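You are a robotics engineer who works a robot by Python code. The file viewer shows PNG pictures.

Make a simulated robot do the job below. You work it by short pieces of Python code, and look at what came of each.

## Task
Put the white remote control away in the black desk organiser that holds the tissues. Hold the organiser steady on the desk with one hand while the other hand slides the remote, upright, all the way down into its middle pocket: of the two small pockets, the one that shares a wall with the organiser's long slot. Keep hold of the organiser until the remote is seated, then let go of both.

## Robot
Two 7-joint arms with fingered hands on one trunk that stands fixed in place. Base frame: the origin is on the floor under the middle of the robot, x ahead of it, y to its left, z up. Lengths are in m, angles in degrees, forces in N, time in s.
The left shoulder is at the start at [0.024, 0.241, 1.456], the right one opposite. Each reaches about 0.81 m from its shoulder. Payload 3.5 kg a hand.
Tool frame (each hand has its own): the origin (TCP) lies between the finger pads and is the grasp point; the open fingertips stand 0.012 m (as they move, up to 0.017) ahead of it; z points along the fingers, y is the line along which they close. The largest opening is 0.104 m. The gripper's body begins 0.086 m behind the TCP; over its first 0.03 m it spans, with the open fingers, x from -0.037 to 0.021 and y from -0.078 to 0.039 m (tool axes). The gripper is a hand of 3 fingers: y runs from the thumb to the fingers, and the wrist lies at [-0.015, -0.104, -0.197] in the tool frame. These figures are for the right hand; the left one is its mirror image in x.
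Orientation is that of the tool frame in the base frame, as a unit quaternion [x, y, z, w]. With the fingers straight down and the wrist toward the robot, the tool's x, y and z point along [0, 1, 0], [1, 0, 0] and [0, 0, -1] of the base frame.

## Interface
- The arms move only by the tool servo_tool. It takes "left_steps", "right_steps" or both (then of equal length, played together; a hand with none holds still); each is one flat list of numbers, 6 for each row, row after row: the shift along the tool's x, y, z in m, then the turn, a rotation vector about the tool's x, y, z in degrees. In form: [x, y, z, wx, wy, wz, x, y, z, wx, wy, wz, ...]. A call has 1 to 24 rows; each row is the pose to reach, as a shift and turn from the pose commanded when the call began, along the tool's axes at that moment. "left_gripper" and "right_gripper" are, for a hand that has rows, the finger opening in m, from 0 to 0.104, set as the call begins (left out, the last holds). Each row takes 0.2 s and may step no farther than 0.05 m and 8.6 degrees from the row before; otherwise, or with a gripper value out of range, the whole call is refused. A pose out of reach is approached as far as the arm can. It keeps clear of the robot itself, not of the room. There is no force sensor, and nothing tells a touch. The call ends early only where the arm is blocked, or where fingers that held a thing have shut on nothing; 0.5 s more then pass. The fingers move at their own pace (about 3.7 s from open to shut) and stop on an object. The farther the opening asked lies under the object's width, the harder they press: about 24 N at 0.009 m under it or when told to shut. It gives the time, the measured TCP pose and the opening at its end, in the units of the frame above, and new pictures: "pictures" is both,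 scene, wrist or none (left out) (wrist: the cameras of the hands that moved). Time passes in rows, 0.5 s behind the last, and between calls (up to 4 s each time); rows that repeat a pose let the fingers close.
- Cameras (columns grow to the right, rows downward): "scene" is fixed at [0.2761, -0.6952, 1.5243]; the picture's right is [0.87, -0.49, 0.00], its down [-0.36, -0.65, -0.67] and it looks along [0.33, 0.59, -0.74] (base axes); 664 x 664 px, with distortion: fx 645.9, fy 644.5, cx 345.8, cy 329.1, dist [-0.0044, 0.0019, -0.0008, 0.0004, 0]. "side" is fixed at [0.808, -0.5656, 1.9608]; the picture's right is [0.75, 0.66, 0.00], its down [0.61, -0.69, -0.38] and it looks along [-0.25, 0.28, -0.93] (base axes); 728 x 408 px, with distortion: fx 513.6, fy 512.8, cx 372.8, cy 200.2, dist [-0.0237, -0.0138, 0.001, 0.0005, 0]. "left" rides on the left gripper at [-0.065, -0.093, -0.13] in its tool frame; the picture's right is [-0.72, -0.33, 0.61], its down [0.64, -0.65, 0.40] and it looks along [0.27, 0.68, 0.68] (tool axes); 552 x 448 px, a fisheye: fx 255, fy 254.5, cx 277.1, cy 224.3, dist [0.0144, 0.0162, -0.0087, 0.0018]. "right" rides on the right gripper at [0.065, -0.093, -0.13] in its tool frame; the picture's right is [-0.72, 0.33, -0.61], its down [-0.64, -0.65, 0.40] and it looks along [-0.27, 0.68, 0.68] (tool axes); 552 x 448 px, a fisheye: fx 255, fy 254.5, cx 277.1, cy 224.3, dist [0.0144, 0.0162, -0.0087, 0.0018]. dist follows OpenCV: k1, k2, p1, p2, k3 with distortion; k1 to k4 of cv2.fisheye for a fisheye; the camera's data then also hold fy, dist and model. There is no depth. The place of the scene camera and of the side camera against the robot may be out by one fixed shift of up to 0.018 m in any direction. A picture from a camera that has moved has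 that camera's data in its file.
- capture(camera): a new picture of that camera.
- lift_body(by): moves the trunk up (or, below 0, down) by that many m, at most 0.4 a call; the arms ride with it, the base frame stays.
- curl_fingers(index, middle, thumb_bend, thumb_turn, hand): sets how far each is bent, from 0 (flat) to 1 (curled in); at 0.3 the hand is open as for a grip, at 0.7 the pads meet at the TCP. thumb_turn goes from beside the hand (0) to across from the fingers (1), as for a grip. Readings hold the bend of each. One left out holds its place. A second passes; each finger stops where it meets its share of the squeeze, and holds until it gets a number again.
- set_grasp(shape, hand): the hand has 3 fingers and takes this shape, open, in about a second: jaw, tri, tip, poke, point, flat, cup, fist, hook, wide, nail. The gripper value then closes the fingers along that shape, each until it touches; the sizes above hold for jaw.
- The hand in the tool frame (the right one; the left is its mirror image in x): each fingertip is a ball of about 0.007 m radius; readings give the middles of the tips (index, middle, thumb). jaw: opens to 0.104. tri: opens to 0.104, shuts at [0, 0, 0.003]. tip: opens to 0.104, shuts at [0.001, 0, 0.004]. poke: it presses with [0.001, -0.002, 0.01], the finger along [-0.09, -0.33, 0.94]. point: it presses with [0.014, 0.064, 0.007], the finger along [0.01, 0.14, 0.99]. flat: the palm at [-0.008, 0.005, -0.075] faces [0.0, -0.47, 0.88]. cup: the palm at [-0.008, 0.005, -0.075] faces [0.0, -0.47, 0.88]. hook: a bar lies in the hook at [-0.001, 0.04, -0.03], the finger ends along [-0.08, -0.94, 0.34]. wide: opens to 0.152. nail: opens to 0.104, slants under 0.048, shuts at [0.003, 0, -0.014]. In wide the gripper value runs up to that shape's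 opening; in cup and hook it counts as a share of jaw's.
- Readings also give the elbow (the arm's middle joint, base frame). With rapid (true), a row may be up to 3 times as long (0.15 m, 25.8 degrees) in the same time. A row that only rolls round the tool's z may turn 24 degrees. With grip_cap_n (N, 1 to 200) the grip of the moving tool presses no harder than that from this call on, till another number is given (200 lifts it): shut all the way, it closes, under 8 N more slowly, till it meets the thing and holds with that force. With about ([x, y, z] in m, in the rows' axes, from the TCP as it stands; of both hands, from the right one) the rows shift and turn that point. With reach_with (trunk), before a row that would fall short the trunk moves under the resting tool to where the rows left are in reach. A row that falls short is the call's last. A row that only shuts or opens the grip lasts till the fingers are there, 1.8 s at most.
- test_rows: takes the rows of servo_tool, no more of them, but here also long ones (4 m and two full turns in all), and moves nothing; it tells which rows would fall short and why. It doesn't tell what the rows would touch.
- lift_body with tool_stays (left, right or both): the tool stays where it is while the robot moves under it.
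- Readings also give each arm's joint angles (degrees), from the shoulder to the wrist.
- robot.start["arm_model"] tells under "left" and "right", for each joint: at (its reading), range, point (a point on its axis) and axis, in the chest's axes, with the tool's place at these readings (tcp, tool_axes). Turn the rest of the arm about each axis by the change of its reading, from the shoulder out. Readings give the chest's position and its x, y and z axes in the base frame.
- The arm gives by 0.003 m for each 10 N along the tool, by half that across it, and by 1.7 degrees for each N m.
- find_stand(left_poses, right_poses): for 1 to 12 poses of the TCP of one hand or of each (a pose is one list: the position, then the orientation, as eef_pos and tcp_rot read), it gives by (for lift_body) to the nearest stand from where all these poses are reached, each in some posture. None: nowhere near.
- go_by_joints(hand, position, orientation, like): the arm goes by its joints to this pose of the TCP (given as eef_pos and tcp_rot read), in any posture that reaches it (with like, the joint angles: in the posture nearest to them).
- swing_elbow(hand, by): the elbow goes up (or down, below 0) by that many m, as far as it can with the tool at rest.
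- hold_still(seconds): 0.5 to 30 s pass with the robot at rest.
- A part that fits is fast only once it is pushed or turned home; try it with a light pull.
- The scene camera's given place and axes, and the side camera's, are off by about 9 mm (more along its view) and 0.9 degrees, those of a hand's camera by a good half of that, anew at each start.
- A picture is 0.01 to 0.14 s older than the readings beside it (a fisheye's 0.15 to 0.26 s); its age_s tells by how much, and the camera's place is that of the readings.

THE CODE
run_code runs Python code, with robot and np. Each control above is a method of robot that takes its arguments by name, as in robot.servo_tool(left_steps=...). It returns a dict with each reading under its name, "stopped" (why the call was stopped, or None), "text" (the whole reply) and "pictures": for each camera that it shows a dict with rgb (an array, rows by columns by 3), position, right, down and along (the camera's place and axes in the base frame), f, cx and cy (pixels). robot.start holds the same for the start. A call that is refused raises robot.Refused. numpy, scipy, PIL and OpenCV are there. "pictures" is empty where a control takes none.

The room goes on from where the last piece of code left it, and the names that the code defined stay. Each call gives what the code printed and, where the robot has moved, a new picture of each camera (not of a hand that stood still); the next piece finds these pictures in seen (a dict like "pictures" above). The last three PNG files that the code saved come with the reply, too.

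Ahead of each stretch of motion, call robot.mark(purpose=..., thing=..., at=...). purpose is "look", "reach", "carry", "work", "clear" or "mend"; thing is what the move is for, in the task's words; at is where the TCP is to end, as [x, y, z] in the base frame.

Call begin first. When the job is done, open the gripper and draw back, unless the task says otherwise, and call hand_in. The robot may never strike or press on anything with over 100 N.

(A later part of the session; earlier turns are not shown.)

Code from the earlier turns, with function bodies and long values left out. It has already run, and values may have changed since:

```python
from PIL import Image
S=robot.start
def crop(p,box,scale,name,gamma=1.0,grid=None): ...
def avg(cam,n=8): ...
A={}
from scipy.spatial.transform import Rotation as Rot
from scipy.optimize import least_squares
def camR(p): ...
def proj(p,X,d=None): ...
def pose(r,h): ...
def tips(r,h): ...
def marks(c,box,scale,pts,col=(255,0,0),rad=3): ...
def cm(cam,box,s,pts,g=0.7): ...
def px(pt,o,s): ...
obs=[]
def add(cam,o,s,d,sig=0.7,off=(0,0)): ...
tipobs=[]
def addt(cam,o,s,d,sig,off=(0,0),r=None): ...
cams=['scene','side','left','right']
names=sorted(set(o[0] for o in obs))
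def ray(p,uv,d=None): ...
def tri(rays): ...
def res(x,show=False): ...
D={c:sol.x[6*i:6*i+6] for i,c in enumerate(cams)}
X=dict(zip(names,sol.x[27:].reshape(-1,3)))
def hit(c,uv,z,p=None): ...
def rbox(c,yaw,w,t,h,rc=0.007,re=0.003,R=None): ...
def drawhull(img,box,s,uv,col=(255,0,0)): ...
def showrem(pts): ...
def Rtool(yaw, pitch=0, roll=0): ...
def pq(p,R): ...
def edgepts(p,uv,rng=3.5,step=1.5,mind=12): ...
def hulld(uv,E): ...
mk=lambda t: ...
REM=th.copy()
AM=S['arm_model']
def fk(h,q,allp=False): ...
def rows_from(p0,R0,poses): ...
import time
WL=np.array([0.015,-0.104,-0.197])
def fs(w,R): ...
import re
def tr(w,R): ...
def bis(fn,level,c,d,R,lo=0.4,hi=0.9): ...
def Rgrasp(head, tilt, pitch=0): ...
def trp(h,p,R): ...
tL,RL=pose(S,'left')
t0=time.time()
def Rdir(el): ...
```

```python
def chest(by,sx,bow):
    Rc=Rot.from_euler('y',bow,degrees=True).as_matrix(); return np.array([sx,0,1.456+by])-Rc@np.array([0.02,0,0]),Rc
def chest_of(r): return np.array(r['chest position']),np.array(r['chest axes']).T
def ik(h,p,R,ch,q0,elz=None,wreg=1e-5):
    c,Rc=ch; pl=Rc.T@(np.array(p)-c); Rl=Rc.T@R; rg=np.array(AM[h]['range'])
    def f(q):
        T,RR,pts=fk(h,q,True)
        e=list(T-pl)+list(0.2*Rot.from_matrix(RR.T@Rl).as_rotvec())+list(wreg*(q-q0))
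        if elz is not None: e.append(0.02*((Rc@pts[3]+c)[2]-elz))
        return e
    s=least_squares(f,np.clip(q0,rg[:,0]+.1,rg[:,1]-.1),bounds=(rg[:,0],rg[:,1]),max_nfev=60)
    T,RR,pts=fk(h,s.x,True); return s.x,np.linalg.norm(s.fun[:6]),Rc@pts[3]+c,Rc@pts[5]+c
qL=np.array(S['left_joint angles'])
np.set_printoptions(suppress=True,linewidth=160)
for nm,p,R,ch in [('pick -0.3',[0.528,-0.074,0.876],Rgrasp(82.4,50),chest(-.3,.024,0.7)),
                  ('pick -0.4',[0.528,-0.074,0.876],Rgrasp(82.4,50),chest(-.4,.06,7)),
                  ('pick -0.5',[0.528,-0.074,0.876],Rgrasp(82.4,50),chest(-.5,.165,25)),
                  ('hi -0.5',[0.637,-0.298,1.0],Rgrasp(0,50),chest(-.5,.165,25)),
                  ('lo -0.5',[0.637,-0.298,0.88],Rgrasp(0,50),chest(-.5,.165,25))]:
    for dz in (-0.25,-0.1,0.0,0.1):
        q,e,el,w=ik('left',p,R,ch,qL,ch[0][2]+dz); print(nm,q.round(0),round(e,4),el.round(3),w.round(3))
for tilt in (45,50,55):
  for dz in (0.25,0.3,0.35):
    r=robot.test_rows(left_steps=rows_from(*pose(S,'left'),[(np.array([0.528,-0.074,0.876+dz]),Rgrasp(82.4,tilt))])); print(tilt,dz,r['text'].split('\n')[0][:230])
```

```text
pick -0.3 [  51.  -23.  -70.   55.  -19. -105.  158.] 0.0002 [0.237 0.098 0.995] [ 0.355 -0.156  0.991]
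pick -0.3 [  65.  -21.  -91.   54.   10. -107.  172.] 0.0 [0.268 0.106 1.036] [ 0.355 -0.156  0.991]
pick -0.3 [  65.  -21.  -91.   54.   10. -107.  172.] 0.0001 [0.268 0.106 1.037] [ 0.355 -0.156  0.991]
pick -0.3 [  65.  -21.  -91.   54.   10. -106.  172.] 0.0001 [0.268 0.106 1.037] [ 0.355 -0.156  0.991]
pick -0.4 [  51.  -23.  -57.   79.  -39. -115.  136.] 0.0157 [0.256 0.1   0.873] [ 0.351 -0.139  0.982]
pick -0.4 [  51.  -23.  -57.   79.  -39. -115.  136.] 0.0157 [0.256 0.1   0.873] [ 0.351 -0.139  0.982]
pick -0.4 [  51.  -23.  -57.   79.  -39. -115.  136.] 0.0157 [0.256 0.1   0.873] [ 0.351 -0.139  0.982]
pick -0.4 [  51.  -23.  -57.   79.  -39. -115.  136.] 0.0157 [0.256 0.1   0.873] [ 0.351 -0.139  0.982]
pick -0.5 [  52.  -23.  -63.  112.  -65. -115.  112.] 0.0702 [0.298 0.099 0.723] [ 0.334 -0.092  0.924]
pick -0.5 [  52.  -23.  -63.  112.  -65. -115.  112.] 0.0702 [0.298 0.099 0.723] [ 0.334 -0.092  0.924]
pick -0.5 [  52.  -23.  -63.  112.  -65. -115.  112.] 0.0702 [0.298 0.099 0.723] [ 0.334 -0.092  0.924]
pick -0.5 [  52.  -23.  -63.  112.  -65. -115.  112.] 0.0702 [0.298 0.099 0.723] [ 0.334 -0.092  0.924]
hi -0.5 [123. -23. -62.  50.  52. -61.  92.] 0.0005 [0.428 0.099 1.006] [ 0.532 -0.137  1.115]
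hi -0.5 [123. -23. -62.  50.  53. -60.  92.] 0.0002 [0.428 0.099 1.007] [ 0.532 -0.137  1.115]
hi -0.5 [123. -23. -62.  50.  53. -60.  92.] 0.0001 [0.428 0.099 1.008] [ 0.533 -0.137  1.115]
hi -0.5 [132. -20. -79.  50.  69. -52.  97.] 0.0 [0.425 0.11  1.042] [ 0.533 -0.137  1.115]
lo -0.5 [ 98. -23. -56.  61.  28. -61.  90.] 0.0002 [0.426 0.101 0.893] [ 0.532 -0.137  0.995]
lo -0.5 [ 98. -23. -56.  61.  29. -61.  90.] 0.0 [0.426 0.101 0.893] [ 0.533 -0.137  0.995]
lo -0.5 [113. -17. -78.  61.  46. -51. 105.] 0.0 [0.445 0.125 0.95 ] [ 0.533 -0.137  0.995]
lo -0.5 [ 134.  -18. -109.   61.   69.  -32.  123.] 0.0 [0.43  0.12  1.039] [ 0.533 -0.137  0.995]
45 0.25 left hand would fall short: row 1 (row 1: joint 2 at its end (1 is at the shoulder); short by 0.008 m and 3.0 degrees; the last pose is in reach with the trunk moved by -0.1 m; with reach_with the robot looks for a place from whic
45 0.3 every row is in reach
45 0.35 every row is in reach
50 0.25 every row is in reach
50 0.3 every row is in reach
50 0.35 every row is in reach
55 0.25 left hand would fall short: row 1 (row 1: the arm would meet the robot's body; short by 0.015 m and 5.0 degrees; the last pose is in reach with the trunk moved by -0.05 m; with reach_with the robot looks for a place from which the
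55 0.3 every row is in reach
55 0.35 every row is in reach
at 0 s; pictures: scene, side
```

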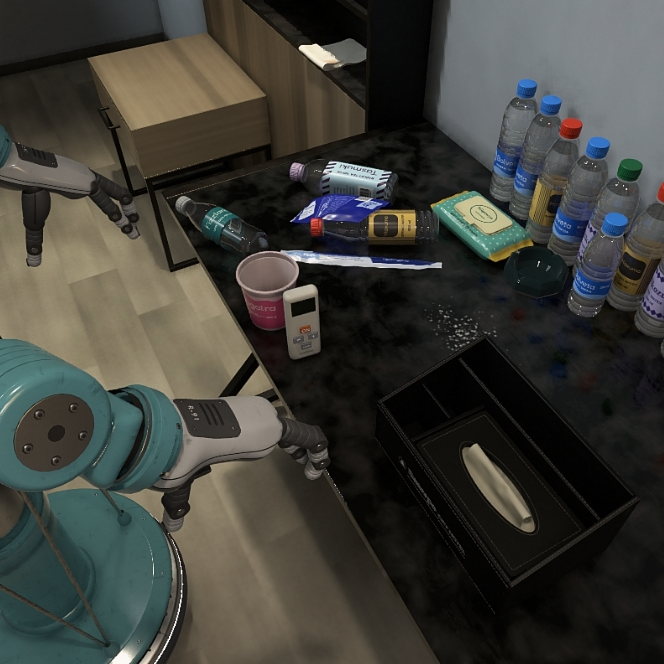

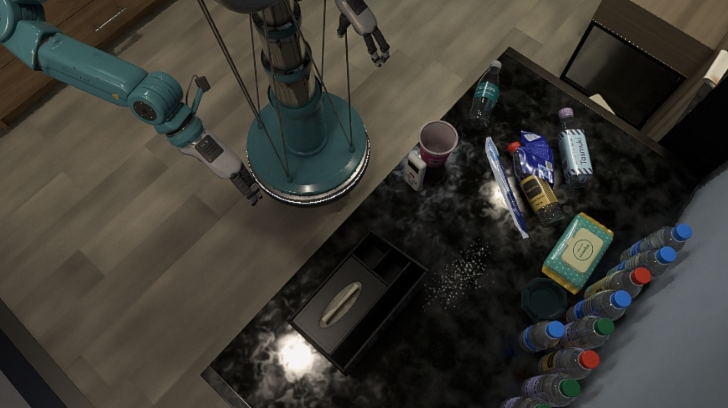

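```python
from scipy.spatial.transform import Slerp
def interp(a,b,n,ease=False):
    ts=np.arange(1,n+1)/n
    if ease: ts=0.5*ts+0.5*(3*ts**2-2*ts**3)
    sl=Slerp([0,1],Rot.from_matrix([a[1],b[1]]))
    return [(np.array(a[0])*(1-t)+np.array(b[0])*t,sl(t).as_matrix()) for t in ts]
def test(h,cur,poses,r0=None):
    r=robot.test_rows(**{h+'_steps':rows_from(*cur,poses)}); return r['text'].split('\n')[0][:170]
Z=np.array([0,0,1.])
for dz in (0.28,0.31,0.34):
    for h in ('left','right'):
        p,R=pose(S,h); print(dz,h,test(h,(p,R),interp((p,R),(p+dz*Z,R),6)))
    for tilt in (45,50):
        p,R=pose(S,'left'); Rg=Rgrasp(82.4,tilt); g=np.array([0.528,-0.074,0.876+dz]); pre=g-0.06*Rg[:,2]
        base=interp((p,R),(p+dz*Z,R),4)+interp((p+dz*Z,R),(pre,Rg),10)+[(g,Rg)]
        print('  ',tilt,test('left',(p,R),base+[(g+o,Rg) for o in ([0,-.005,0],[.006,-.005,-.005],[-.006,-.005,0],[0,-.01,0],[0,-.015,0])]))
```

```text
0.28 left left hand would fall short: row 1, 2, 3, 4, 5, 6 (row 1: the arm would meet the robot's body; short by 0.043 m and 0.0 degrees; another posture of the arm reaches the las
0.28 right every row is in reach
   45 left hand would fall short: row 1, 2, 3, 4, 5, 6, 7, 8, 9, 10, 11, 12, 13, 14, 15, 16, 17, 18, 19, 20 (row 1: the arm would meet the robot's body; short by 0.066 m and 0.
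   50 left hand would fall short: row 1, 2, 3, 4, 5, 6, 7, 8, 9, 10, 11, 12, 13, 14, 17, 19, 20 (row 1: the arm would meet the robot's body; short by 0.066 m and 0.0 degrees; t
0.31 left left hand would fall short: row 1, 2, 3, 4, 5, 6 (row 1: the arm would meet the robot's body; short by 0.047 m and 0.0 degrees; another posture of the arm reaches the las
0.31 right every row is in reach
   45 left hand would fall short: row 1, 2, 3, 4, 5, 6, 7, 8, 9, 10, 11, 12, 13, 14, 15, 20 (row 1: the arm would meet the robot's body; short by 0.073 m and 0.0 degrees; the l
   50 left hand would fall short: row 1, 2, 3, 4, 5, 6, 7, 8, 9, 10, 11, 12, 13, 14, 15, 20 (row 1: the arm would meet the robot's body; short by 0.073 m and 0.0 degrees; the l
0.34 left left hand would fall short: row 1, 2, 3, 4, 5, 6 (row 1: the arm would meet the robot's body; short by 0.052 m and 0.0 degrees; another posture of the arm reaches the las
0.34 right every row is in reach
   45 left hand would fall short: row 1, 2, 3, 4, 5, 6, 7, 8, 9, 10, 11, 12, 13, 14, 15, 16, 17, 18, 19, 20 (row 1: the arm would meet the robot's body; short by 0.08 m and 0.0
   50 left hand would fall short: row 1, 2, 3, 4, 5, 6, 7, 8, 9, 10, 11, 12, 13, 14, 15 (row 1: the arm would meet the robot's body; short by 0.08 m and 0.0 degrees; another po
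at 0 s; pictures: scene, side
```

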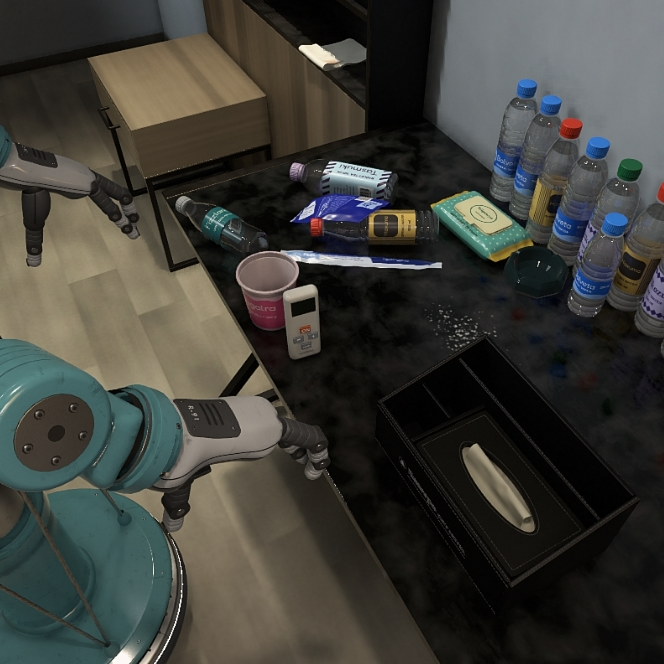

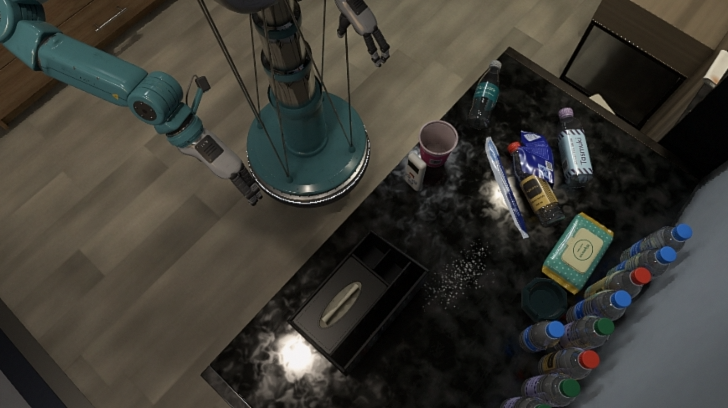

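```python
p,R=pose(S,'left')
for frac,pm in ((0.3,[0.46,0.0,1.011]),(0.5,[0.46,0.0,1.011]),(0.3,[0.44,-0.03,1.011])):
  for dz in (0.3,0.33):
    for tilt in (45,50):
        Rg=Rgrasp(82.4,tilt); g=np.array([0.528,-0.074,0.876+dz]); pre=g-0.05*Rg[:,2]
        Rm=Slerp([0,1],Rot.from_matrix([R,Rg]))(frac).as_matrix(); pm=np.array(pm)
        base=interp((p,R),(pm,Rm),4)+interp((pm,Rm),(pm+dz*Z,Rm),4)+interp((pm+dz*Z,Rm),(pre,Rg),6)+[(g,Rg)]
        print(frac,pm,dz,tilt,test('left',(p,R),base+[(g+o,Rg) for o in ([0,-.005,0],[.006,-.005,-.005],[-.006,-.005,0],[0,-.01,0],[0,0,0],[0,0,.04],[0,0,.1])]))
```

```text
0.3 [0.46  0.    1.011] 0.3 45 left hand would fall short: row 14, 17, 19 (row 14: joint 6, 7 at its end (1 is at the shoulder); short by 0.014 m and 7.0 degrees; another posture of the arm reaches the
0.3 [0.46  0.    1.011] 0.3 50 left hand would fall short: row 13, 14 (row 13: joint 6, 7 at its end (1 is at the shoulder); short by 0.005 m and 3.0 degrees; another posture of the arm reaches the las
0.3 [0.46  0.    1.011] 0.33 45 left hand would fall short: row 14 (row 14: joint 6, 7 at its end (1 is at the shoulder); short by 0.02 m and 10.0 degrees; another posture of the arm reaches the last po
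0.3 [0.46  0.    1.011] 0.33 50 left hand would fall short: row 13, 14 (row 13: joint 6, 7 at its end (1 is at the shoulder); short by 0.009 m and 5.0 degrees; another posture of the arm reaches the las
0.5 [0.46  0.    1.011] 0.3 45 left hand would fall short: row 13, 14, 17, 19 (row 13: joint 6, 7 at its end (1 is at the shoulder); short by 0.007 m and 3.0 degrees; another posture of the arm reaches
0.5 [0.46  0.    1.011] 0.3 50 left hand would fall short: row 13, 14 (row 13: joint 6, 7 at its end (1 is at the shoulder); short by 0.019 m and 8.0 degrees; another posture of the arm reaches the las
0.5 [0.46  0.    1.011] 0.33 45 left hand would fall short: row 13, 14 (row 13: joint 6, 7 at its end (1 is at the shoulder); short by 0.009 m and 4.0 degrees; another posture of the arm reaches the las
0.5 [0.46  0.    1.011] 0.33 50 left hand would fall short: row 12, 13, 14 (row 12: joint 6, 7 at its end (1 is at the shoulder); short by 0.004 m and 2.0 degrees; another posture of the arm reaches the
0.3 [ 0.44  -0.03   1.011] 0.3 45 left hand would fall short: row 14, 17, 19 (row 14: joint 6, 7 at its end (1 is at the shoulder); short by 0.014 m and 8.0 degrees; another posture of the arm reaches the
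0.3 [ 0.44  -0.03   1.011] 0.3 50 left hand would fall short: row 13, 14 (row 13: joint 6, 7 at its end (1 is at the shoulder); short by 0.007 m and 4.0 degrees; another posture of the arm reaches the las
0.3 [ 0.44  -0.03   1.011] 0.33 45 left hand would fall short: row 14 (row 14: joint 6, 7 at its end (1 is at the shoulder); short by 0.02 m and 11.0 degrees; another posture of the arm reaches the last po
0.3 [ 0.44  -0.03   1.011] 0.33 50 left hand would fall short: row 13, 14 (row 13: joint 6, 7 at its end (1 is at the shoulder); short by 0.01 m and 6.0 degrees; another posture of the arm reaches the last
at 0 s; pictures: scene, side
```

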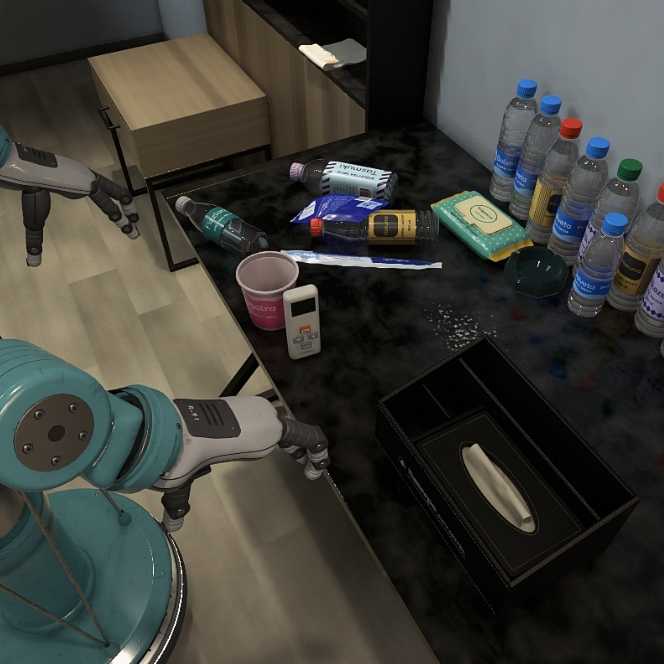

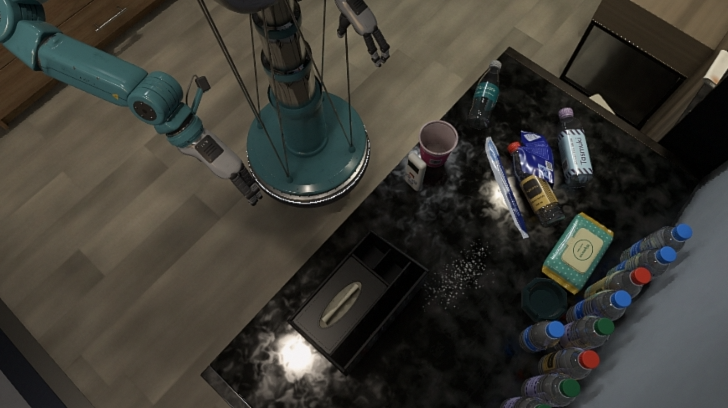

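```python
def Rhold(roll,pitch,head=-90): return Rgrasp(head,-roll,pitch)
print(Rhold(35,22).round(2))
qR=np.array(S['right_joint angles'])
def chm(by): 
    sx=0.024+max(0,(-by-0.395))*1.08; return chest(by,sx,0.7+(sx-.024)/0.166*30)
HP=np.array([0.585,-0.2645,0.832]); PK=np.array([0.6415,-0.2995,0.877])
for by in (-0.45,-0.48):
    for roll,pitch in ((35,15),(35,22),(30,20),(40,15),(40,20)):
        q,e,el,w=ik('left',HP,Rhold(roll,pitch),chm(by),np.array([90,-15,-80,60,0,-40,0.]),0.97); print(by,roll,pitch,q.round(0),round(e,4),el.round(3),w.round(3))
    for nm,pp,RR in (('pick',[0.53,-0.0745,0.873],Rtool(82.4)),('pickhi',[0.53,-0.0745,1.0],Rtool(82.4)),('hi',PK+[0,0,.14],Rtool(0)),('lo',PK,Rtool(0))):
        q,e,el,w=ik('right',pp,RR,chm(by),qR,1.05); print('   ',nm,q.round(0),round(e,4),el.round(3),w.round(3))
for roll,pitch in ((35,15),(35,22)):
    print(robot.find_stand(left_poses=[pq(HP,Rhold(roll,pitch))]*3,right_poses=[pq([0.53,-0.0745,0.873],Rtool(82.4)),pq(PK+[0,0,.14],Rtool(0)),pq(PK,Rtool(0))])['text'])
sh=np.array([-0.17,0.2,0.3])
for extra in (0,0.02,0.04,0.07):
    L=[(HP+sh,Rhold(35,20))]*6
    Rr=[(PK+sh+[0,-0.2,0.14],Rtool(0))]+[(PK+sh+[-extra,0,z],Rtool(0)) for z in (0.14,0.08,0.04,0.02,0)]
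    r=robot.test_rows(left_steps=rows_from(*pose(S,'left'),L),right_steps=rows_from(*pose(S,'right'),Rr)); print(extra,r['text'][:260])
```

```text
[[ 0.82 -0.21  0.53]
 [ 0.   -0.93 -0.37]
 [ 0.57  0.31 -0.76]]
-0.45 35 15 [ 91. -16. -79.  50.  75. -34. -43.] 0.0 [0.361 0.128 0.962] [ 0.504 -0.112  0.974]
-0.45 35 22 [ 91. -13. -82.  51.  90. -28. -55.] 0.0 [0.366 0.143 0.957] [ 0.515 -0.094  0.958]
-0.45 30 20 [ 90. -16. -75.  46.  88. -35. -56.] 0.0 [0.361 0.129 0.956] [ 0.523 -0.099  0.969]
-0.45 40 15 [ 93. -14. -84.  55.  69. -30. -36.] 0.0 [0.365 0.137 0.965] [ 0.492 -0.112  0.967]
-0.45 40 20 [ 92. -12. -86.  56.  79. -24. -44.] 0.0 [0.369 0.148 0.963] [ 0.5   -0.099  0.956]
    pick [105.  34. -84.  88. 111. -66. -31.] 0.0 [ 0.348 -0.387  1.027] [ 0.531 -0.18   1.07 ]
    pickhi [-56. 147.  90.  82. 127. -71. -32.] 0.011 [ 0.331 -0.381  1.111] [ 0.52  -0.191  1.192]
    hi [-65. 139. 110.  71.  72. -88.  27.] 0.0 [ 0.319 -0.419  1.072] [ 0.537 -0.315  1.214]
    lo [-63. 130.  79.  86.  77. -62.  41.] 0.0 [ 0.294 -0.452  1.059] [ 0.537 -0.315  1.074]
-0.48 35 15 [105. -12. -86.  63.  71. -34. -25.] 0.0 [0.404 0.149 0.964] [ 0.504 -0.112  0.975]
-0.48 35 22 [105.  -9. -90.  65.  82. -25. -33.] 0.0 [0.409 0.165 0.962] [ 0.515 -0.094  0.958]
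-0.48 30 20 [104. -11. -86.  60.  86. -31. -36.] 0.0 [0.406 0.155 0.96 ] [ 0.523 -0.099  0.969]
-0.48 40 15 [105. -11. -89.  67.  63. -32. -18.] 0.0 [0.406 0.154 0.966] [ 0.492 -0.112  0.967]
-0.48 40 20 [106.  -9. -92.  68.  68. -25. -22.] 0.0 [0.409 0.166 0.966] [ 0.5   -0.099  0.956]
    pick [-55. 142.  83.  96. 121. -59. -28.] 0.0 [ 0.361 -0.402  1.051] [ 0.531 -0.18   1.07 ]
    pickhi [-45. 147.  90.  84. 129. -74. -28.] 0.0032 [ 0.353 -0.381  1.101] [ 0.528 -0.183  1.196]
    hi [-52. 135. 104.  77.  79. -90.  31.] 0.0 [ 0.331 -0.433  1.067] [ 0.537 -0.315  1.214]
    lo [-47. 127.  72.  94.  81. -64.  44.] 0.0 [ 0.302 -0.465  1.057] [ 0.537 -0.315  1.074]
by: -0.5
by: -0.5
0 every row is in reach
left fingertips at the last pose, as now bent (base frame): [[0.4, -0.121, 1.141], [0.415, -0.123, 1.151], [0.428, -0.011, 1.113]]
right fingertips at the last pose, as now bent (base frame): [[0.53, -0.093, 1.173], [0.531, -0.11, 1.172],
0.02 every row is in reach
left fingertips at the last pose, as now bent (base frame): [[0.4, -0.121, 1.141], [0.415, -0.123, 1.151], [0.428, -0.011, 1.113]]
right fingertips at the last pose, as now bent (base frame): [[0.51, -0.093, 1.173], [0.511, -0.11, 1.172],
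0.04 every row is in reach
left fingertips at the last pose, as now bent (base frame): [[0.4, -0.121, 1.141], [0.415, -0.123, 1.151], [0.428, -0.011, 1.113]]
right fingertips at the last pose, as now bent (base frame): [[0.49, -0.093, 1.173], [0.491, -0.11, 1.172],
0.07 every row is in reach
left fingertips at the last pose, as now bent (base frame): [[0.4, -0.121, 1.141], [0.415, -0.123, 1.151], [0.428, -0.011, 1.113]]
right fingertips at the last pose, as now bent (base frame): [[0.46, -0.093, 1.173], [0.461, -0.11, 1.172],
at 0 s; pictures: scene, side
```

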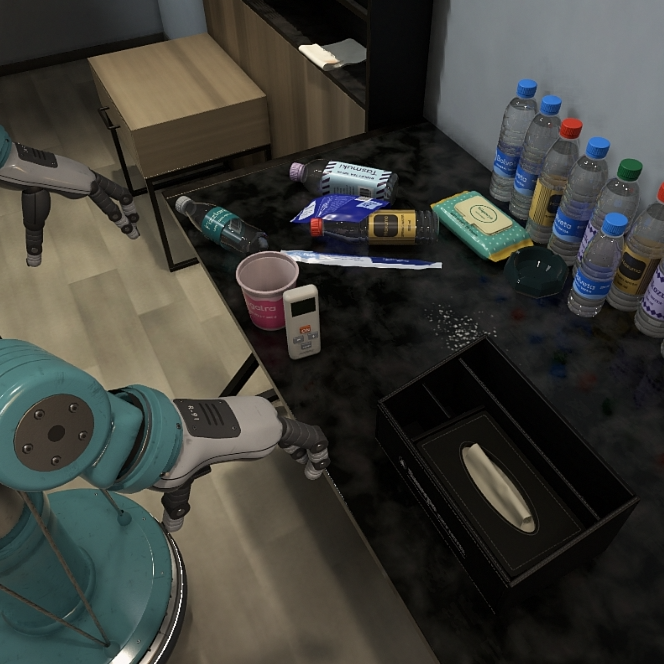

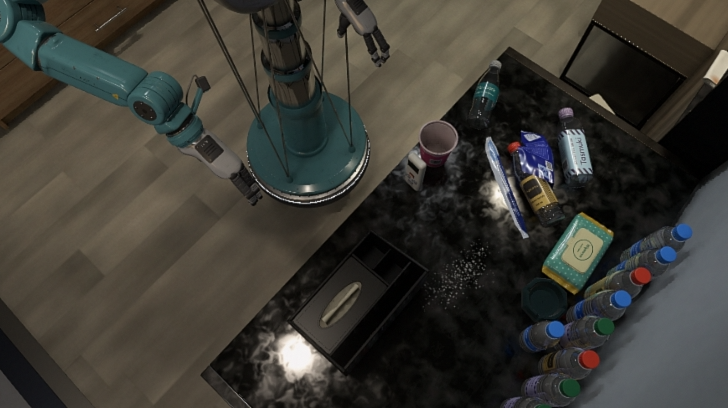

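```python
for nm,pp,RR in (('pick',[0.53,-0.0745,0.873],Rtool(82.4)),('pickhi',[0.53,-0.0745,0.98],Rtool(82.4)),('hi',PK+[0,0,.135],Rtool(0)),('lo',PK,Rtool(0))):
  for ez in (0.9,1.0):
    q,e,el,w=ik('right',pp,RR,chm(-0.46),np.array([90,34,-60,88,90,-66,0.]),ez); print('   ',nm,q.round(0),round(e,4),el.round(3),w.round(3))
RH=Rhold(38,18)
LW=(np.array([0.475,0.065,1.011]),RH); RW=(np.array([0.53,-0.0745,1.02]),Rtool(82.4))
for h,W in (('left',LW),('right',RW)):
    c=pose(S,h); print(h,np.degrees(Rot.from_matrix(c[1].T@W[1]).magnitude()),np.linalg.norm(c[0]-W[0]),test(h,c,interp(c,W,14,True)+interp(W,(W[0]+[-0.03,0,0.40],W[1]),10)))
```

```text
pick [ 81.  22. -40.  91.  83. -96. -25.] 0.0 [ 0.367 -0.337  0.906] [ 0.531 -0.18   1.07 ]
    pick [102.  34. -74.  91. 105. -72. -26.] 0.0 [ 0.359 -0.388  0.997] [ 0.531 -0.18   1.07 ]
    pickhi [  90.    9.  -23.   82.   75. -115.  -23.] 0.0 [ 0.392 -0.275  0.954] [ 0.531 -0.18   1.177]
    pickhi [101.  23. -48.  82.  97. -96. -22.] 0.0 [ 0.381 -0.339  1.003] [ 0.531 -0.18   1.177]
    hi [  94.   18.  -11.   74.   23. -115.    6.] 0.0 [ 0.383 -0.329  0.976] [ 0.537 -0.315  1.209]
    hi [ 101.   33.  -38.   74.   51. -104.   21.] 0.0 [ 0.357 -0.391  1.01 ] [ 0.537 -0.315  1.209]
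    lo [ 77.  36. -31.  89.  44. -96.  23.] 0.0 [ 0.332 -0.407  0.908] [ 0.537 -0.315  1.074]
    lo [102.  50. -73.  89.  66. -76.  37.] 0.0 [ 0.308 -0.456  0.998] [ 0.537 -0.315  1.074]
left 102.68559609019782 0.19992008403359576 every row is in reach
right 82.40006546814263 0.3949164595202383 every row is in reach
at 0 s; pictures: scene, side
```

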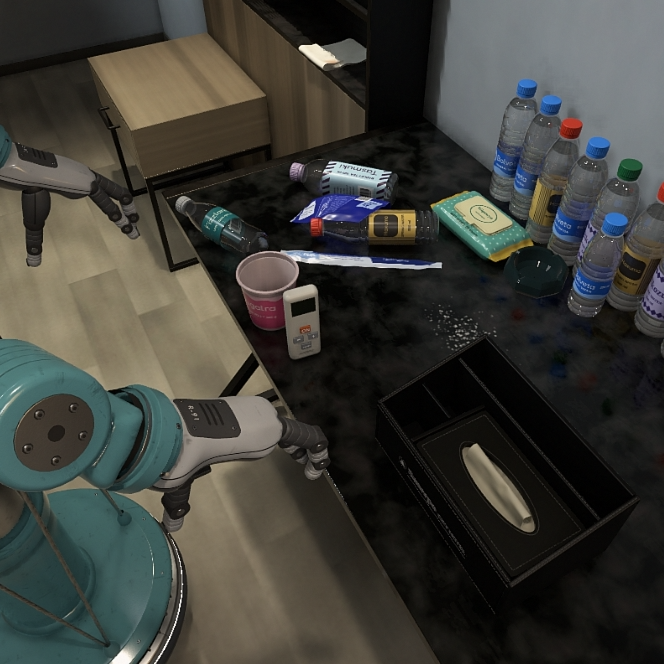

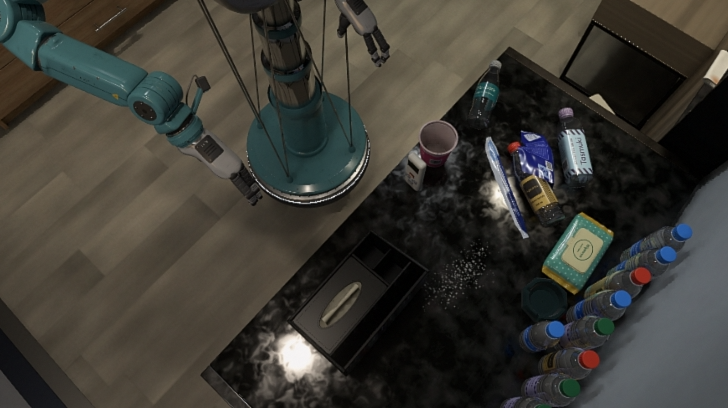

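```python
LOG=[]; cur=S
def brief(r):
    print('stopped:',r.get('stopped'),'t',r.get('time_s'))
    for k,v in r.items():
        if k not in('text','pictures','stopped','time_s') and 'shape' not in k: print('  ',k,v)
def servo(L=None,Rr=None,**kw):
    global cur
    if L is not None: kw['left_steps']=rows_from(*pose(cur,'left'),L)
    if Rr is not None: kw['right_steps']=rows_from(*pose(cur,'right'),Rr)
    r=robot.servo_tool(**kw); cur={**cur,**r}; LOG.append(r); brief(r); return r
robot.mark(purpose='reach',thing='white remote control',at=[0.53,-0.0745,0.877])
r=servo(interp(pose(S,'left'),LW,16,True),interp(pose(S,'right'),RW,16,True),left_gripper=0.036,right_gripper=0.05)
```

```text
stopped: None t 3.7
   left_eef_pos [0.4747, 0.0655, 1.0093]
   left_tcp_rot [0.934, -0.051, 0.32, 0.148]
   left_finger_gap 0.0359
   left_bend [0.57, 0.56, 0.56, 1.0]
   left_fingertips [[-0.0059, 0.0246, 0.0041], [0.0109, 0.0247, 0.0036], [-0.0002, -0.0258, 0.0025]]
   left_joint angles [53.2, 36.0, -94.9, 79.4, -15.4, 12.9, 26.9]
   left_elbow [0.2314, 0.3951, 1.297]
   right_eef_pos [0.5315, -0.0738, 1.019]
   right_tcp_rot [0.067, 0.998, -0.002, -0.001]
   right_finger_gap 0.0493
   right_bend [0.51, 0.51, 0.51, 1.0]
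   right_fingertips [[0.0066, 0.0322, 0.0043], [-0.0108, 0.0324, 0.0037], [-0.0003, -0.0331, 0.0032]]
   right_joint angles [52.6, 7.7, -47.0, 39.6, 75.1, -65.3, -71.9]
   right_elbow [0.2742, -0.2629, 1.2846]
   left joints allow a turn about the tool's z of [220.0, -80.0]
   right joints allow a turn about the tool's z of [150.0, -10.0]
   trunk travel left (down, up) [-0.55, 0.204]
   chest position [0.0038, 0.0006, 1.4561]
   chest axes [[0.9999, 0.0, -0.0119], [0.0, 1.0, -0.0001], [0.0119, 0.0001, 0.9999]]
at 4 s; pictures: scene, right, left, side
```

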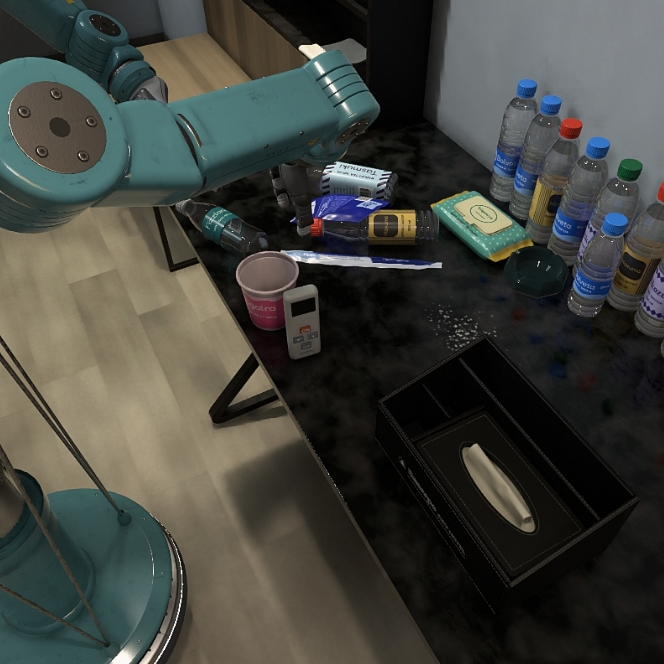

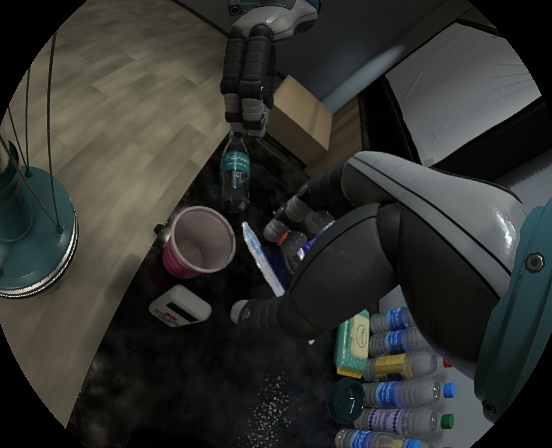

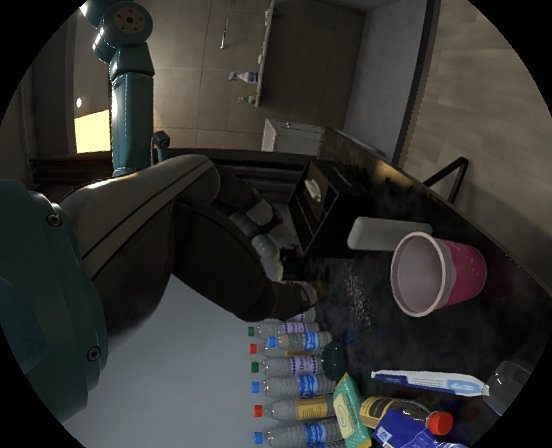

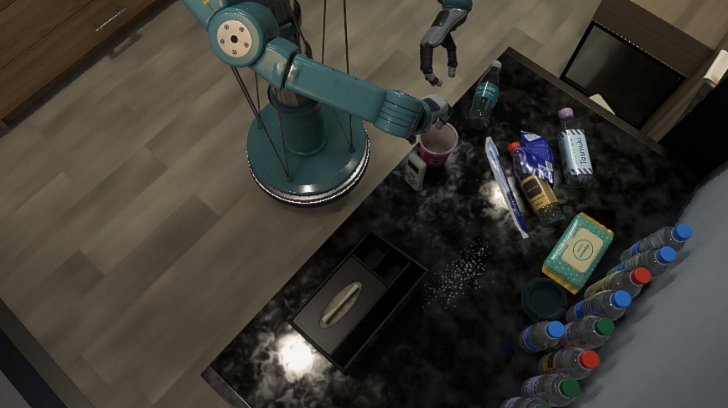

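```python
def snap(n=3): return {c:avg(c,n)[0] for c in cams}
B=snap(); SB=dict(cur)
def autobox(uv,m,shape):
    return (max(0,int(uv[:,0].min()-m)),max(0,int(uv[:,1].min()-m)),min(shape[1],int(uv[:,0].max()+m)),min(shape[0],int(uv[:,1].max()+m)))
def hcat(ims):
    H=max(i.shape[0] for i in ims); return np.hstack([np.pad(i,((0,H-i.shape[0]),(0,0),(0,0))) for i in ims])
allp=np.array([X[n] for n in names if n!='LDr'])
ims=[]
for c,b in (('right',(135,195,295,345)),('left',(280,150,495,325))):
    s=5; im=crop(B[c],b,s,'/tmp/t.jpg',0.55,20); drawhull(im,b,s,proj(B[c],mk(REM),D[c]))
    marks(im,b,s,proj(B[c],np.vstack([allp,tips(cur,c)]),D[c]),(0,255,0)); ims.append(im)
Image.fromarray(hcat(ims)).save('a.png')
ims=[]
for c,b in (('right',(325,290,475,448)),('left',(235,300,385,448)),('right',(215,80,285,150))):
    s=5; im=crop(B[c],b,s,'/tmp/t.jpg',0.7,20)
    marks(im,b,s,proj(B[c],np.vstack([allp,tips(cur,'left')]),D[c]),(0,255,0)); ims.append(im)
Image.fromarray(hcat(ims)).save('b.png')
ims=[]
for c,b in (('scene',(260,170,330,250)),('side',(405,50,475,140))):
    s=8; im=crop(B[c],b,s,'/tmp/t.jpg',0.6,10)
    marks(im,b,s,proj(B[c],np.vstack([tips(cur,'right'),tips(cur,'left')]),D[c]),(0,255,0)); ims.append(im)
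Image.fromarray(hcat(ims)).save('c.png')
```

```text
at 4 s; pictures: a.png, b.png, c.png
```

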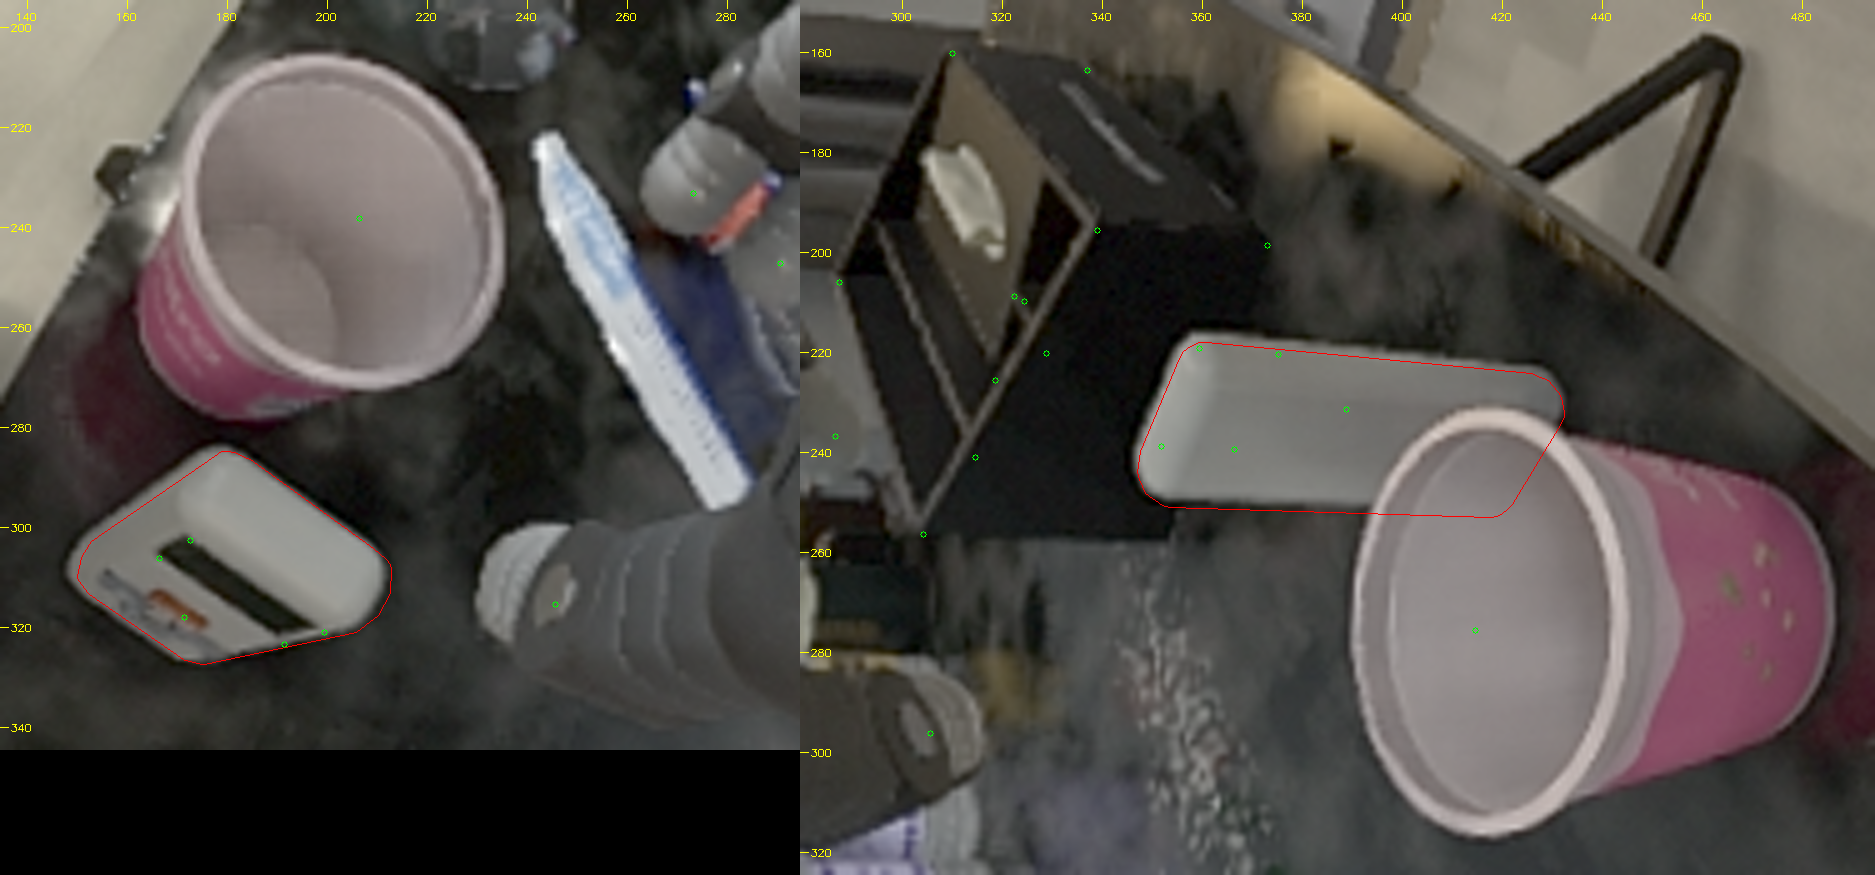

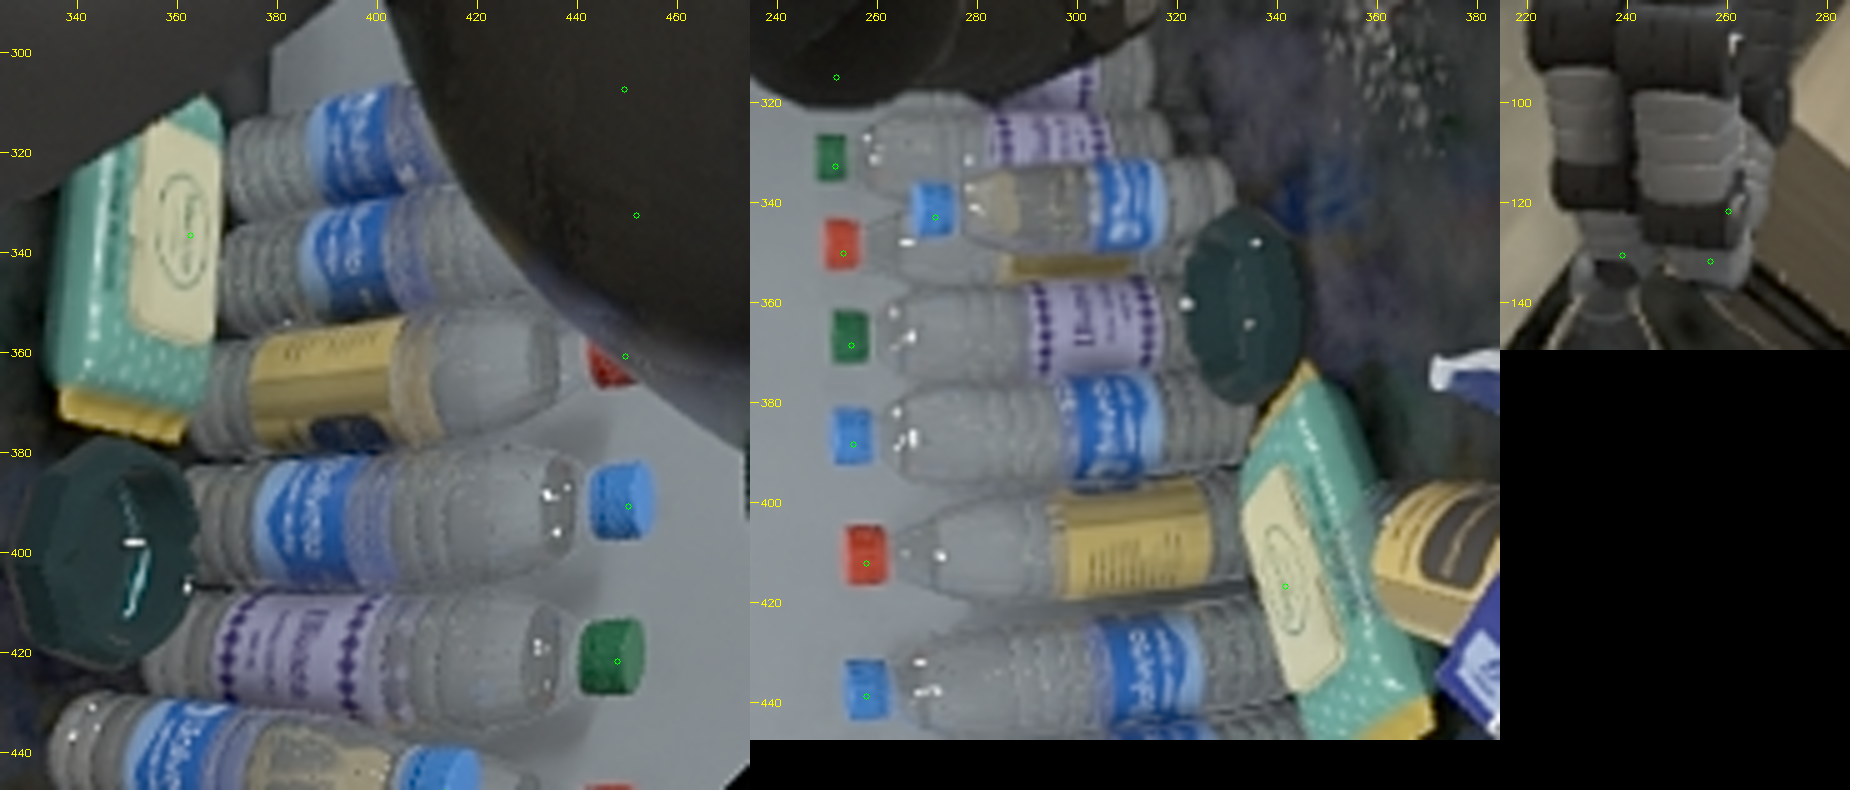

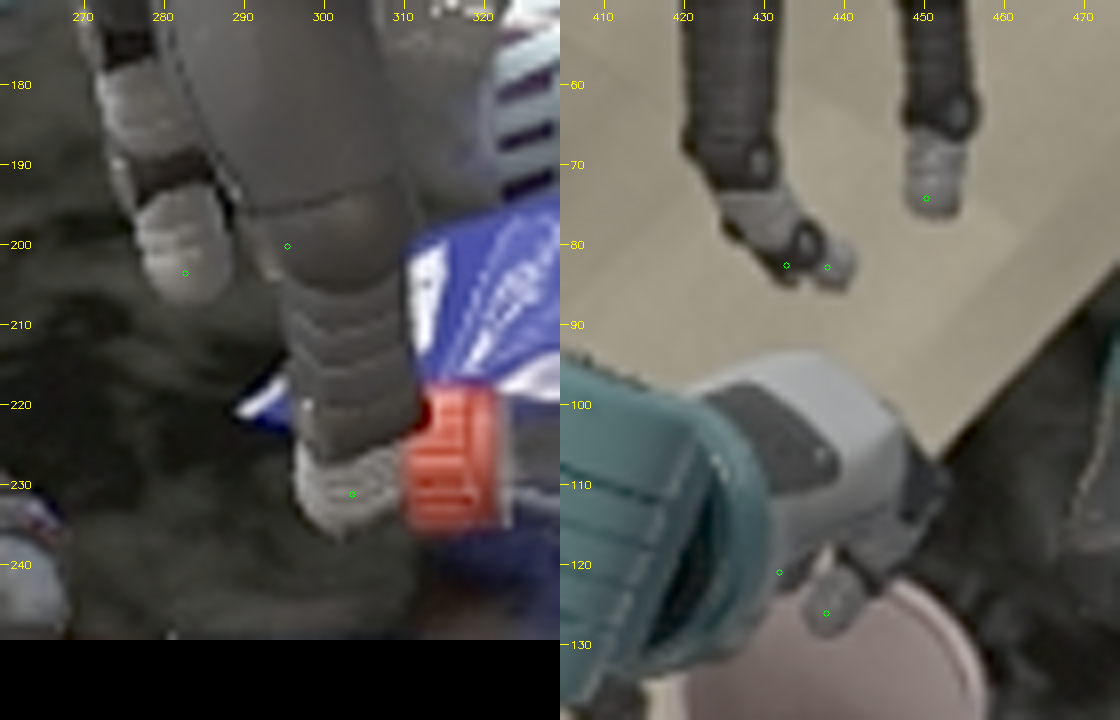

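```python
V={c:(A[c],c) for c in cams}; V['rB']=(B['right'],'right'); V['lB']=(B['left'],'left')
add('rB',(135,195),5,dict(cup=(342,221),sTL=(181,533),sTR=(317,628),sBL=(151,552),sBR=(277,638),ON=(177,611)),0.7)
add('lB',(280,150),5,dict(cup=(1490,622),FLt=(1095,223),BLt=(921,526),FRt=(950,50),BRt=(837,274),LDr=(879,223),CWb=(993,373),SDr=(1011,289)),0.8,(800,0))
obs=[o for o in obs if not(o[0]=='cup' and o[1] in('lB','rB'))]
add('rB',(325,290),5,dict(wipe=(185,231),c4=(622,502),c5=(612,657)),0.6)
add('lB',(235,300),5,dict(c7=(832,158),c6=(841,244),cs=(932,209),c5=(850,336),c4=(853,436),c3=(866,555),c2=(867,689),wipe=(1286,580)),0.5,(750,0))
addt('scene',(260,170),8,{('right',0):(188,262),('right',2):(352,482)},1.2,r=SB)
addt('side',(405,50),8,{('left',2):(932,192),('left',1):(833,268),('right',1):(828,610)},1.0,(560,0),r=SB)
addt('rB',(135,195),5,{('right',0):(686,191)},1.5,r=SB)
addt('rB',(215,80),5,{('left',1):(1705,250)},2,(1500,0),r=SB)
def compose(d,e): return d+e
def bundle(show=True):
    global D,X,DV,names
    names=sorted(set(o[0] for o in obs)); wv=[k for k in V if V[k][1] in('left','right')]
    nv=len(wv); idx={n:i for i,n in enumerate(names)}
    G={k:([idx[o[0]] for o in obs if o[1]==k],np.array([o[2] for o in obs if o[1]==k]+[o[2] for o in tipobs if o[1]==k]),
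          np.array([o[3] for o in obs if o[1]==k]+[o[3] for o in tipobs if o[1]==k]),np.array([o[0] for o in tipobs if o[1]==k]).reshape(-1,3)) for k in V}
    def unpack(x):
        Dc={c:x[6*i:6*i+6] for i,c in enumerate(cams)}; ev={k:x[27+6*i:33+6*i] for i,k in enumerate(wv)}
        return Dc,x[24:27],ev,{k:Dc[V[k][1]]+ev.get(k,0) for k in V},x[27+6*nv:].reshape(-1,3)
    def res(x):
        Dc,sh,ev,Dv,XX=unpack(x); r=[]
        for k,(ii,uv,sg,tp) in G.items(): r.append(((proj(V[k][0],np.vstack([XX[ii],tp]),Dv[k])-uv)/sg[:,None]).ravel())
        for c in cams:
            if c in('scene','side'): r+=[(Dc[c][:3]-camR(A[c]).T@sh)/np.array([.005,.005,.009]),Dc[c][3:]/np.radians(.6)]
            else: r+=[Dc[c][:3]/np.array([.003,.003,.005]),Dc[c][3:]/np.radians(.35)]
        for k in wv: r+=[ev[k][:3]/.0006,ev[k][3:]/np.radians(.1)]
        r.append(sh/.008); return np.concatenate(r)
    Xi=[X[n] if (n in X and n!='LDr') else tri([ray(V[k][0],uv,D[V[k][1]]) for m,k,uv,s in obs if m==n]) for n in names]
    s=least_squares(res,np.concatenate([D[c] for c in cams]+[np.zeros(3+6*nv)]+Xi),loss='soft_l1',x_scale=0.01)
    D,sh,ev,DV,XX=unpack(s.x); X=dict(zip(names,XX))
    for c in cams: print(c,(D[c][:3]*1000).round(1),np.degrees(D[c][3:]).round(2))
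    print('rms',np.sqrt((s.fun**2).mean()))
    for n,k,uv,sg in obs:
        e=proj(V[k][0],X[n],DV[k])[0]-uv
        if np.abs(e).max()>1.2: print('  out',n,k,e.round(1))
    for n in names:
        if n[0] not in 'cw': print(n,X[n].round(4))
bundle()
def fitrem(views,th):
    for it in range(2):
        E={k:edgepts(V[k][0],proj(V[k][0],mk(th),DV[k]),rng=2.5 if it==0 else 1.8) for k in views}
        f=lambda t:np.concatenate([hulld(proj(V[k][0],mk(t),DV[k]),E[k]) for k in views])
        s=least_squares(f,th,loss='soft_l1',f_scale=0.3,x_scale=[.001]*3+[1]+[.001]*5); th=s.x
    print(th.round(4),np.abs(s.fun).mean()); return th
REM=fitrem(list(V),REM)
r=robot.lift_body(by=-0.07); cur={**cur,**r}; brief(r)
if not r['stopped']:
    r=robot.lift_body(by=-0.39,tool_stays='both'); cur={**cur,**r}; brief(r)
```

```text
scene [-6.5 -1.6 13.3] [ 0.64 -0.59 -0.43]
side [ 4.3 -4.1 12.8] [0.44 0.4  0.6 ]
left [-2.8  4.1 -2.2] [-0.53 -0.13 -0.26]
right [5.5 1.2 7.5] [-0.52  0.04  0.16]
rms 0.4262842862407621
BLt [ 0.7105 -0.2655  0.8794]
BRb [ 0.7132 -0.5359  0.7505]
BRt [ 0.7104 -0.5335  0.8798]
CWb [ 0.6636 -0.3345  0.8366]
FLb [ 0.5459 -0.2629  0.7549]
FLt [ 0.5492 -0.2646  0.8365]
FRb [ 0.5488 -0.5363  0.7471]
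FRt [ 0.55   -0.5335  0.8362]
LDl [ 0.6681 -0.2691  0.8626]
LDr [ 0.6704 -0.5325  0.8588]
ON [ 0.5272 -0.0878  0.8198]
SDl [ 0.6123 -0.2702  0.8421]
SDr [ 0.6138 -0.3299  0.8402]
sBL [ 0.5095 -0.0849  0.8528]
sBR [ 0.5448 -0.0894  0.8529]
sTL [ 0.5095 -0.0843  0.8793]
sTR [ 0.5449 -0.0889  0.8784]
[ 0.5291 -0.0751  0.82   -7.462   0.0505  0.0215  0.1366  0.0075  0.0079] 0.27417936549969785
stopped: None t 5.1
   left_eef_pos [0.4741, 0.0632, 0.9391]
   left_tcp_rot [0.934, -0.05, 0.321, 0.148]
   left_finger_gap 0.0359
   left_bend [0.57, 0.56, 0.56, 1.0]
   left_fingertips [[-0.0059, 0.0246, 0.0041], [0.0109, 0.0247, 0.0036], [-0.0002, -0.0258, 0.0025]]
   left_joint angles [53.5, 36.6, -94.7, 80.9, -15.8, 11.8, 26.9]
   left_elbow [0.2329, 0.3985, 1.2214]
   right_eef_pos [0.5295, -0.0731, 0.9499]
   right_tcp_rot [0.066, 0.998, -0.002, -0.001]
   right_finger_gap 0.0493
   right_bend [0.51, 0.51, 0.51, 1.0]
   right_fingertips [[0.0066, 0.0322, 0.0043], [-0.0108, 0.0324, 0.0037], [-0.0003, -0.0331, 0.0032]]
   right_joint angles [47.7, 4.4, -30.3, 44.5, 59.0, -71.8, -72.0]
   right_elbow [0.2653, -0.2501, 1.1928]
   trunk travel left (down, up) [-0.48, 0.274]
   chest position [0.0094, -0.0001, 1.387]
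   chest axes [[0.9996, 0.0, -0.0278], [0.0, 1.0, 0.0], [0.0278, 0.0, 0.9996]]
stopped: None t 10.8
   left_eef_pos [0.4749, 0.0651, 0.9411]
   left_tcp_rot [0.934, -0.05, 0.321, 0.148]
   left_finger_gap 0.0359
   left_bend [0.57, 0.56, 0.56, 1.0]
   left_fingertips [[-0.0059, 0.0246, 0.0041], [0.0109, 0.0247, 0.0036], [-0.0002, -0.0258, 0.0025]]
   left_joint angles [154.4, 48.0, -138.9, 135.9, 13.5, -3.6, 50.7]
   left_elbow [0.2813, 0.4526, 1.1909]
   left hand out of reach, approached as far as the arm can row 1
   right_eef_pos [0.53, -0.0732, 0.9497]
   right_tcp_rot [0.066, 0.998, -0.002, -0.002]
   right_finger_gap 0.0493
   right_bend [0.51, 0.51, 0.51, 1.0]
   right_fingertips [[0.0066, 0.0322, 0.0043], [-0.0108, 0.0324, 0.0037], [-0.0003, -0.0331, 0.0032]]
   right_joint angles [77.2, 8.9, -20.6, 97.2, 69.8, -115.4, -22.0]
   right_elbow [0.3962, -0.2768, 0.9215]
   trunk travel left (down, up) [-0.145, 0.61]
   chest position [0.1023, 0.0001, 1.0523]
   chest axes [[0.959, 0.0, -0.2833], [0.0, 1.0, 0.0], [0.2833, 0.0, 0.959]]
at 11 s; pictures: scene, right, left, side
```

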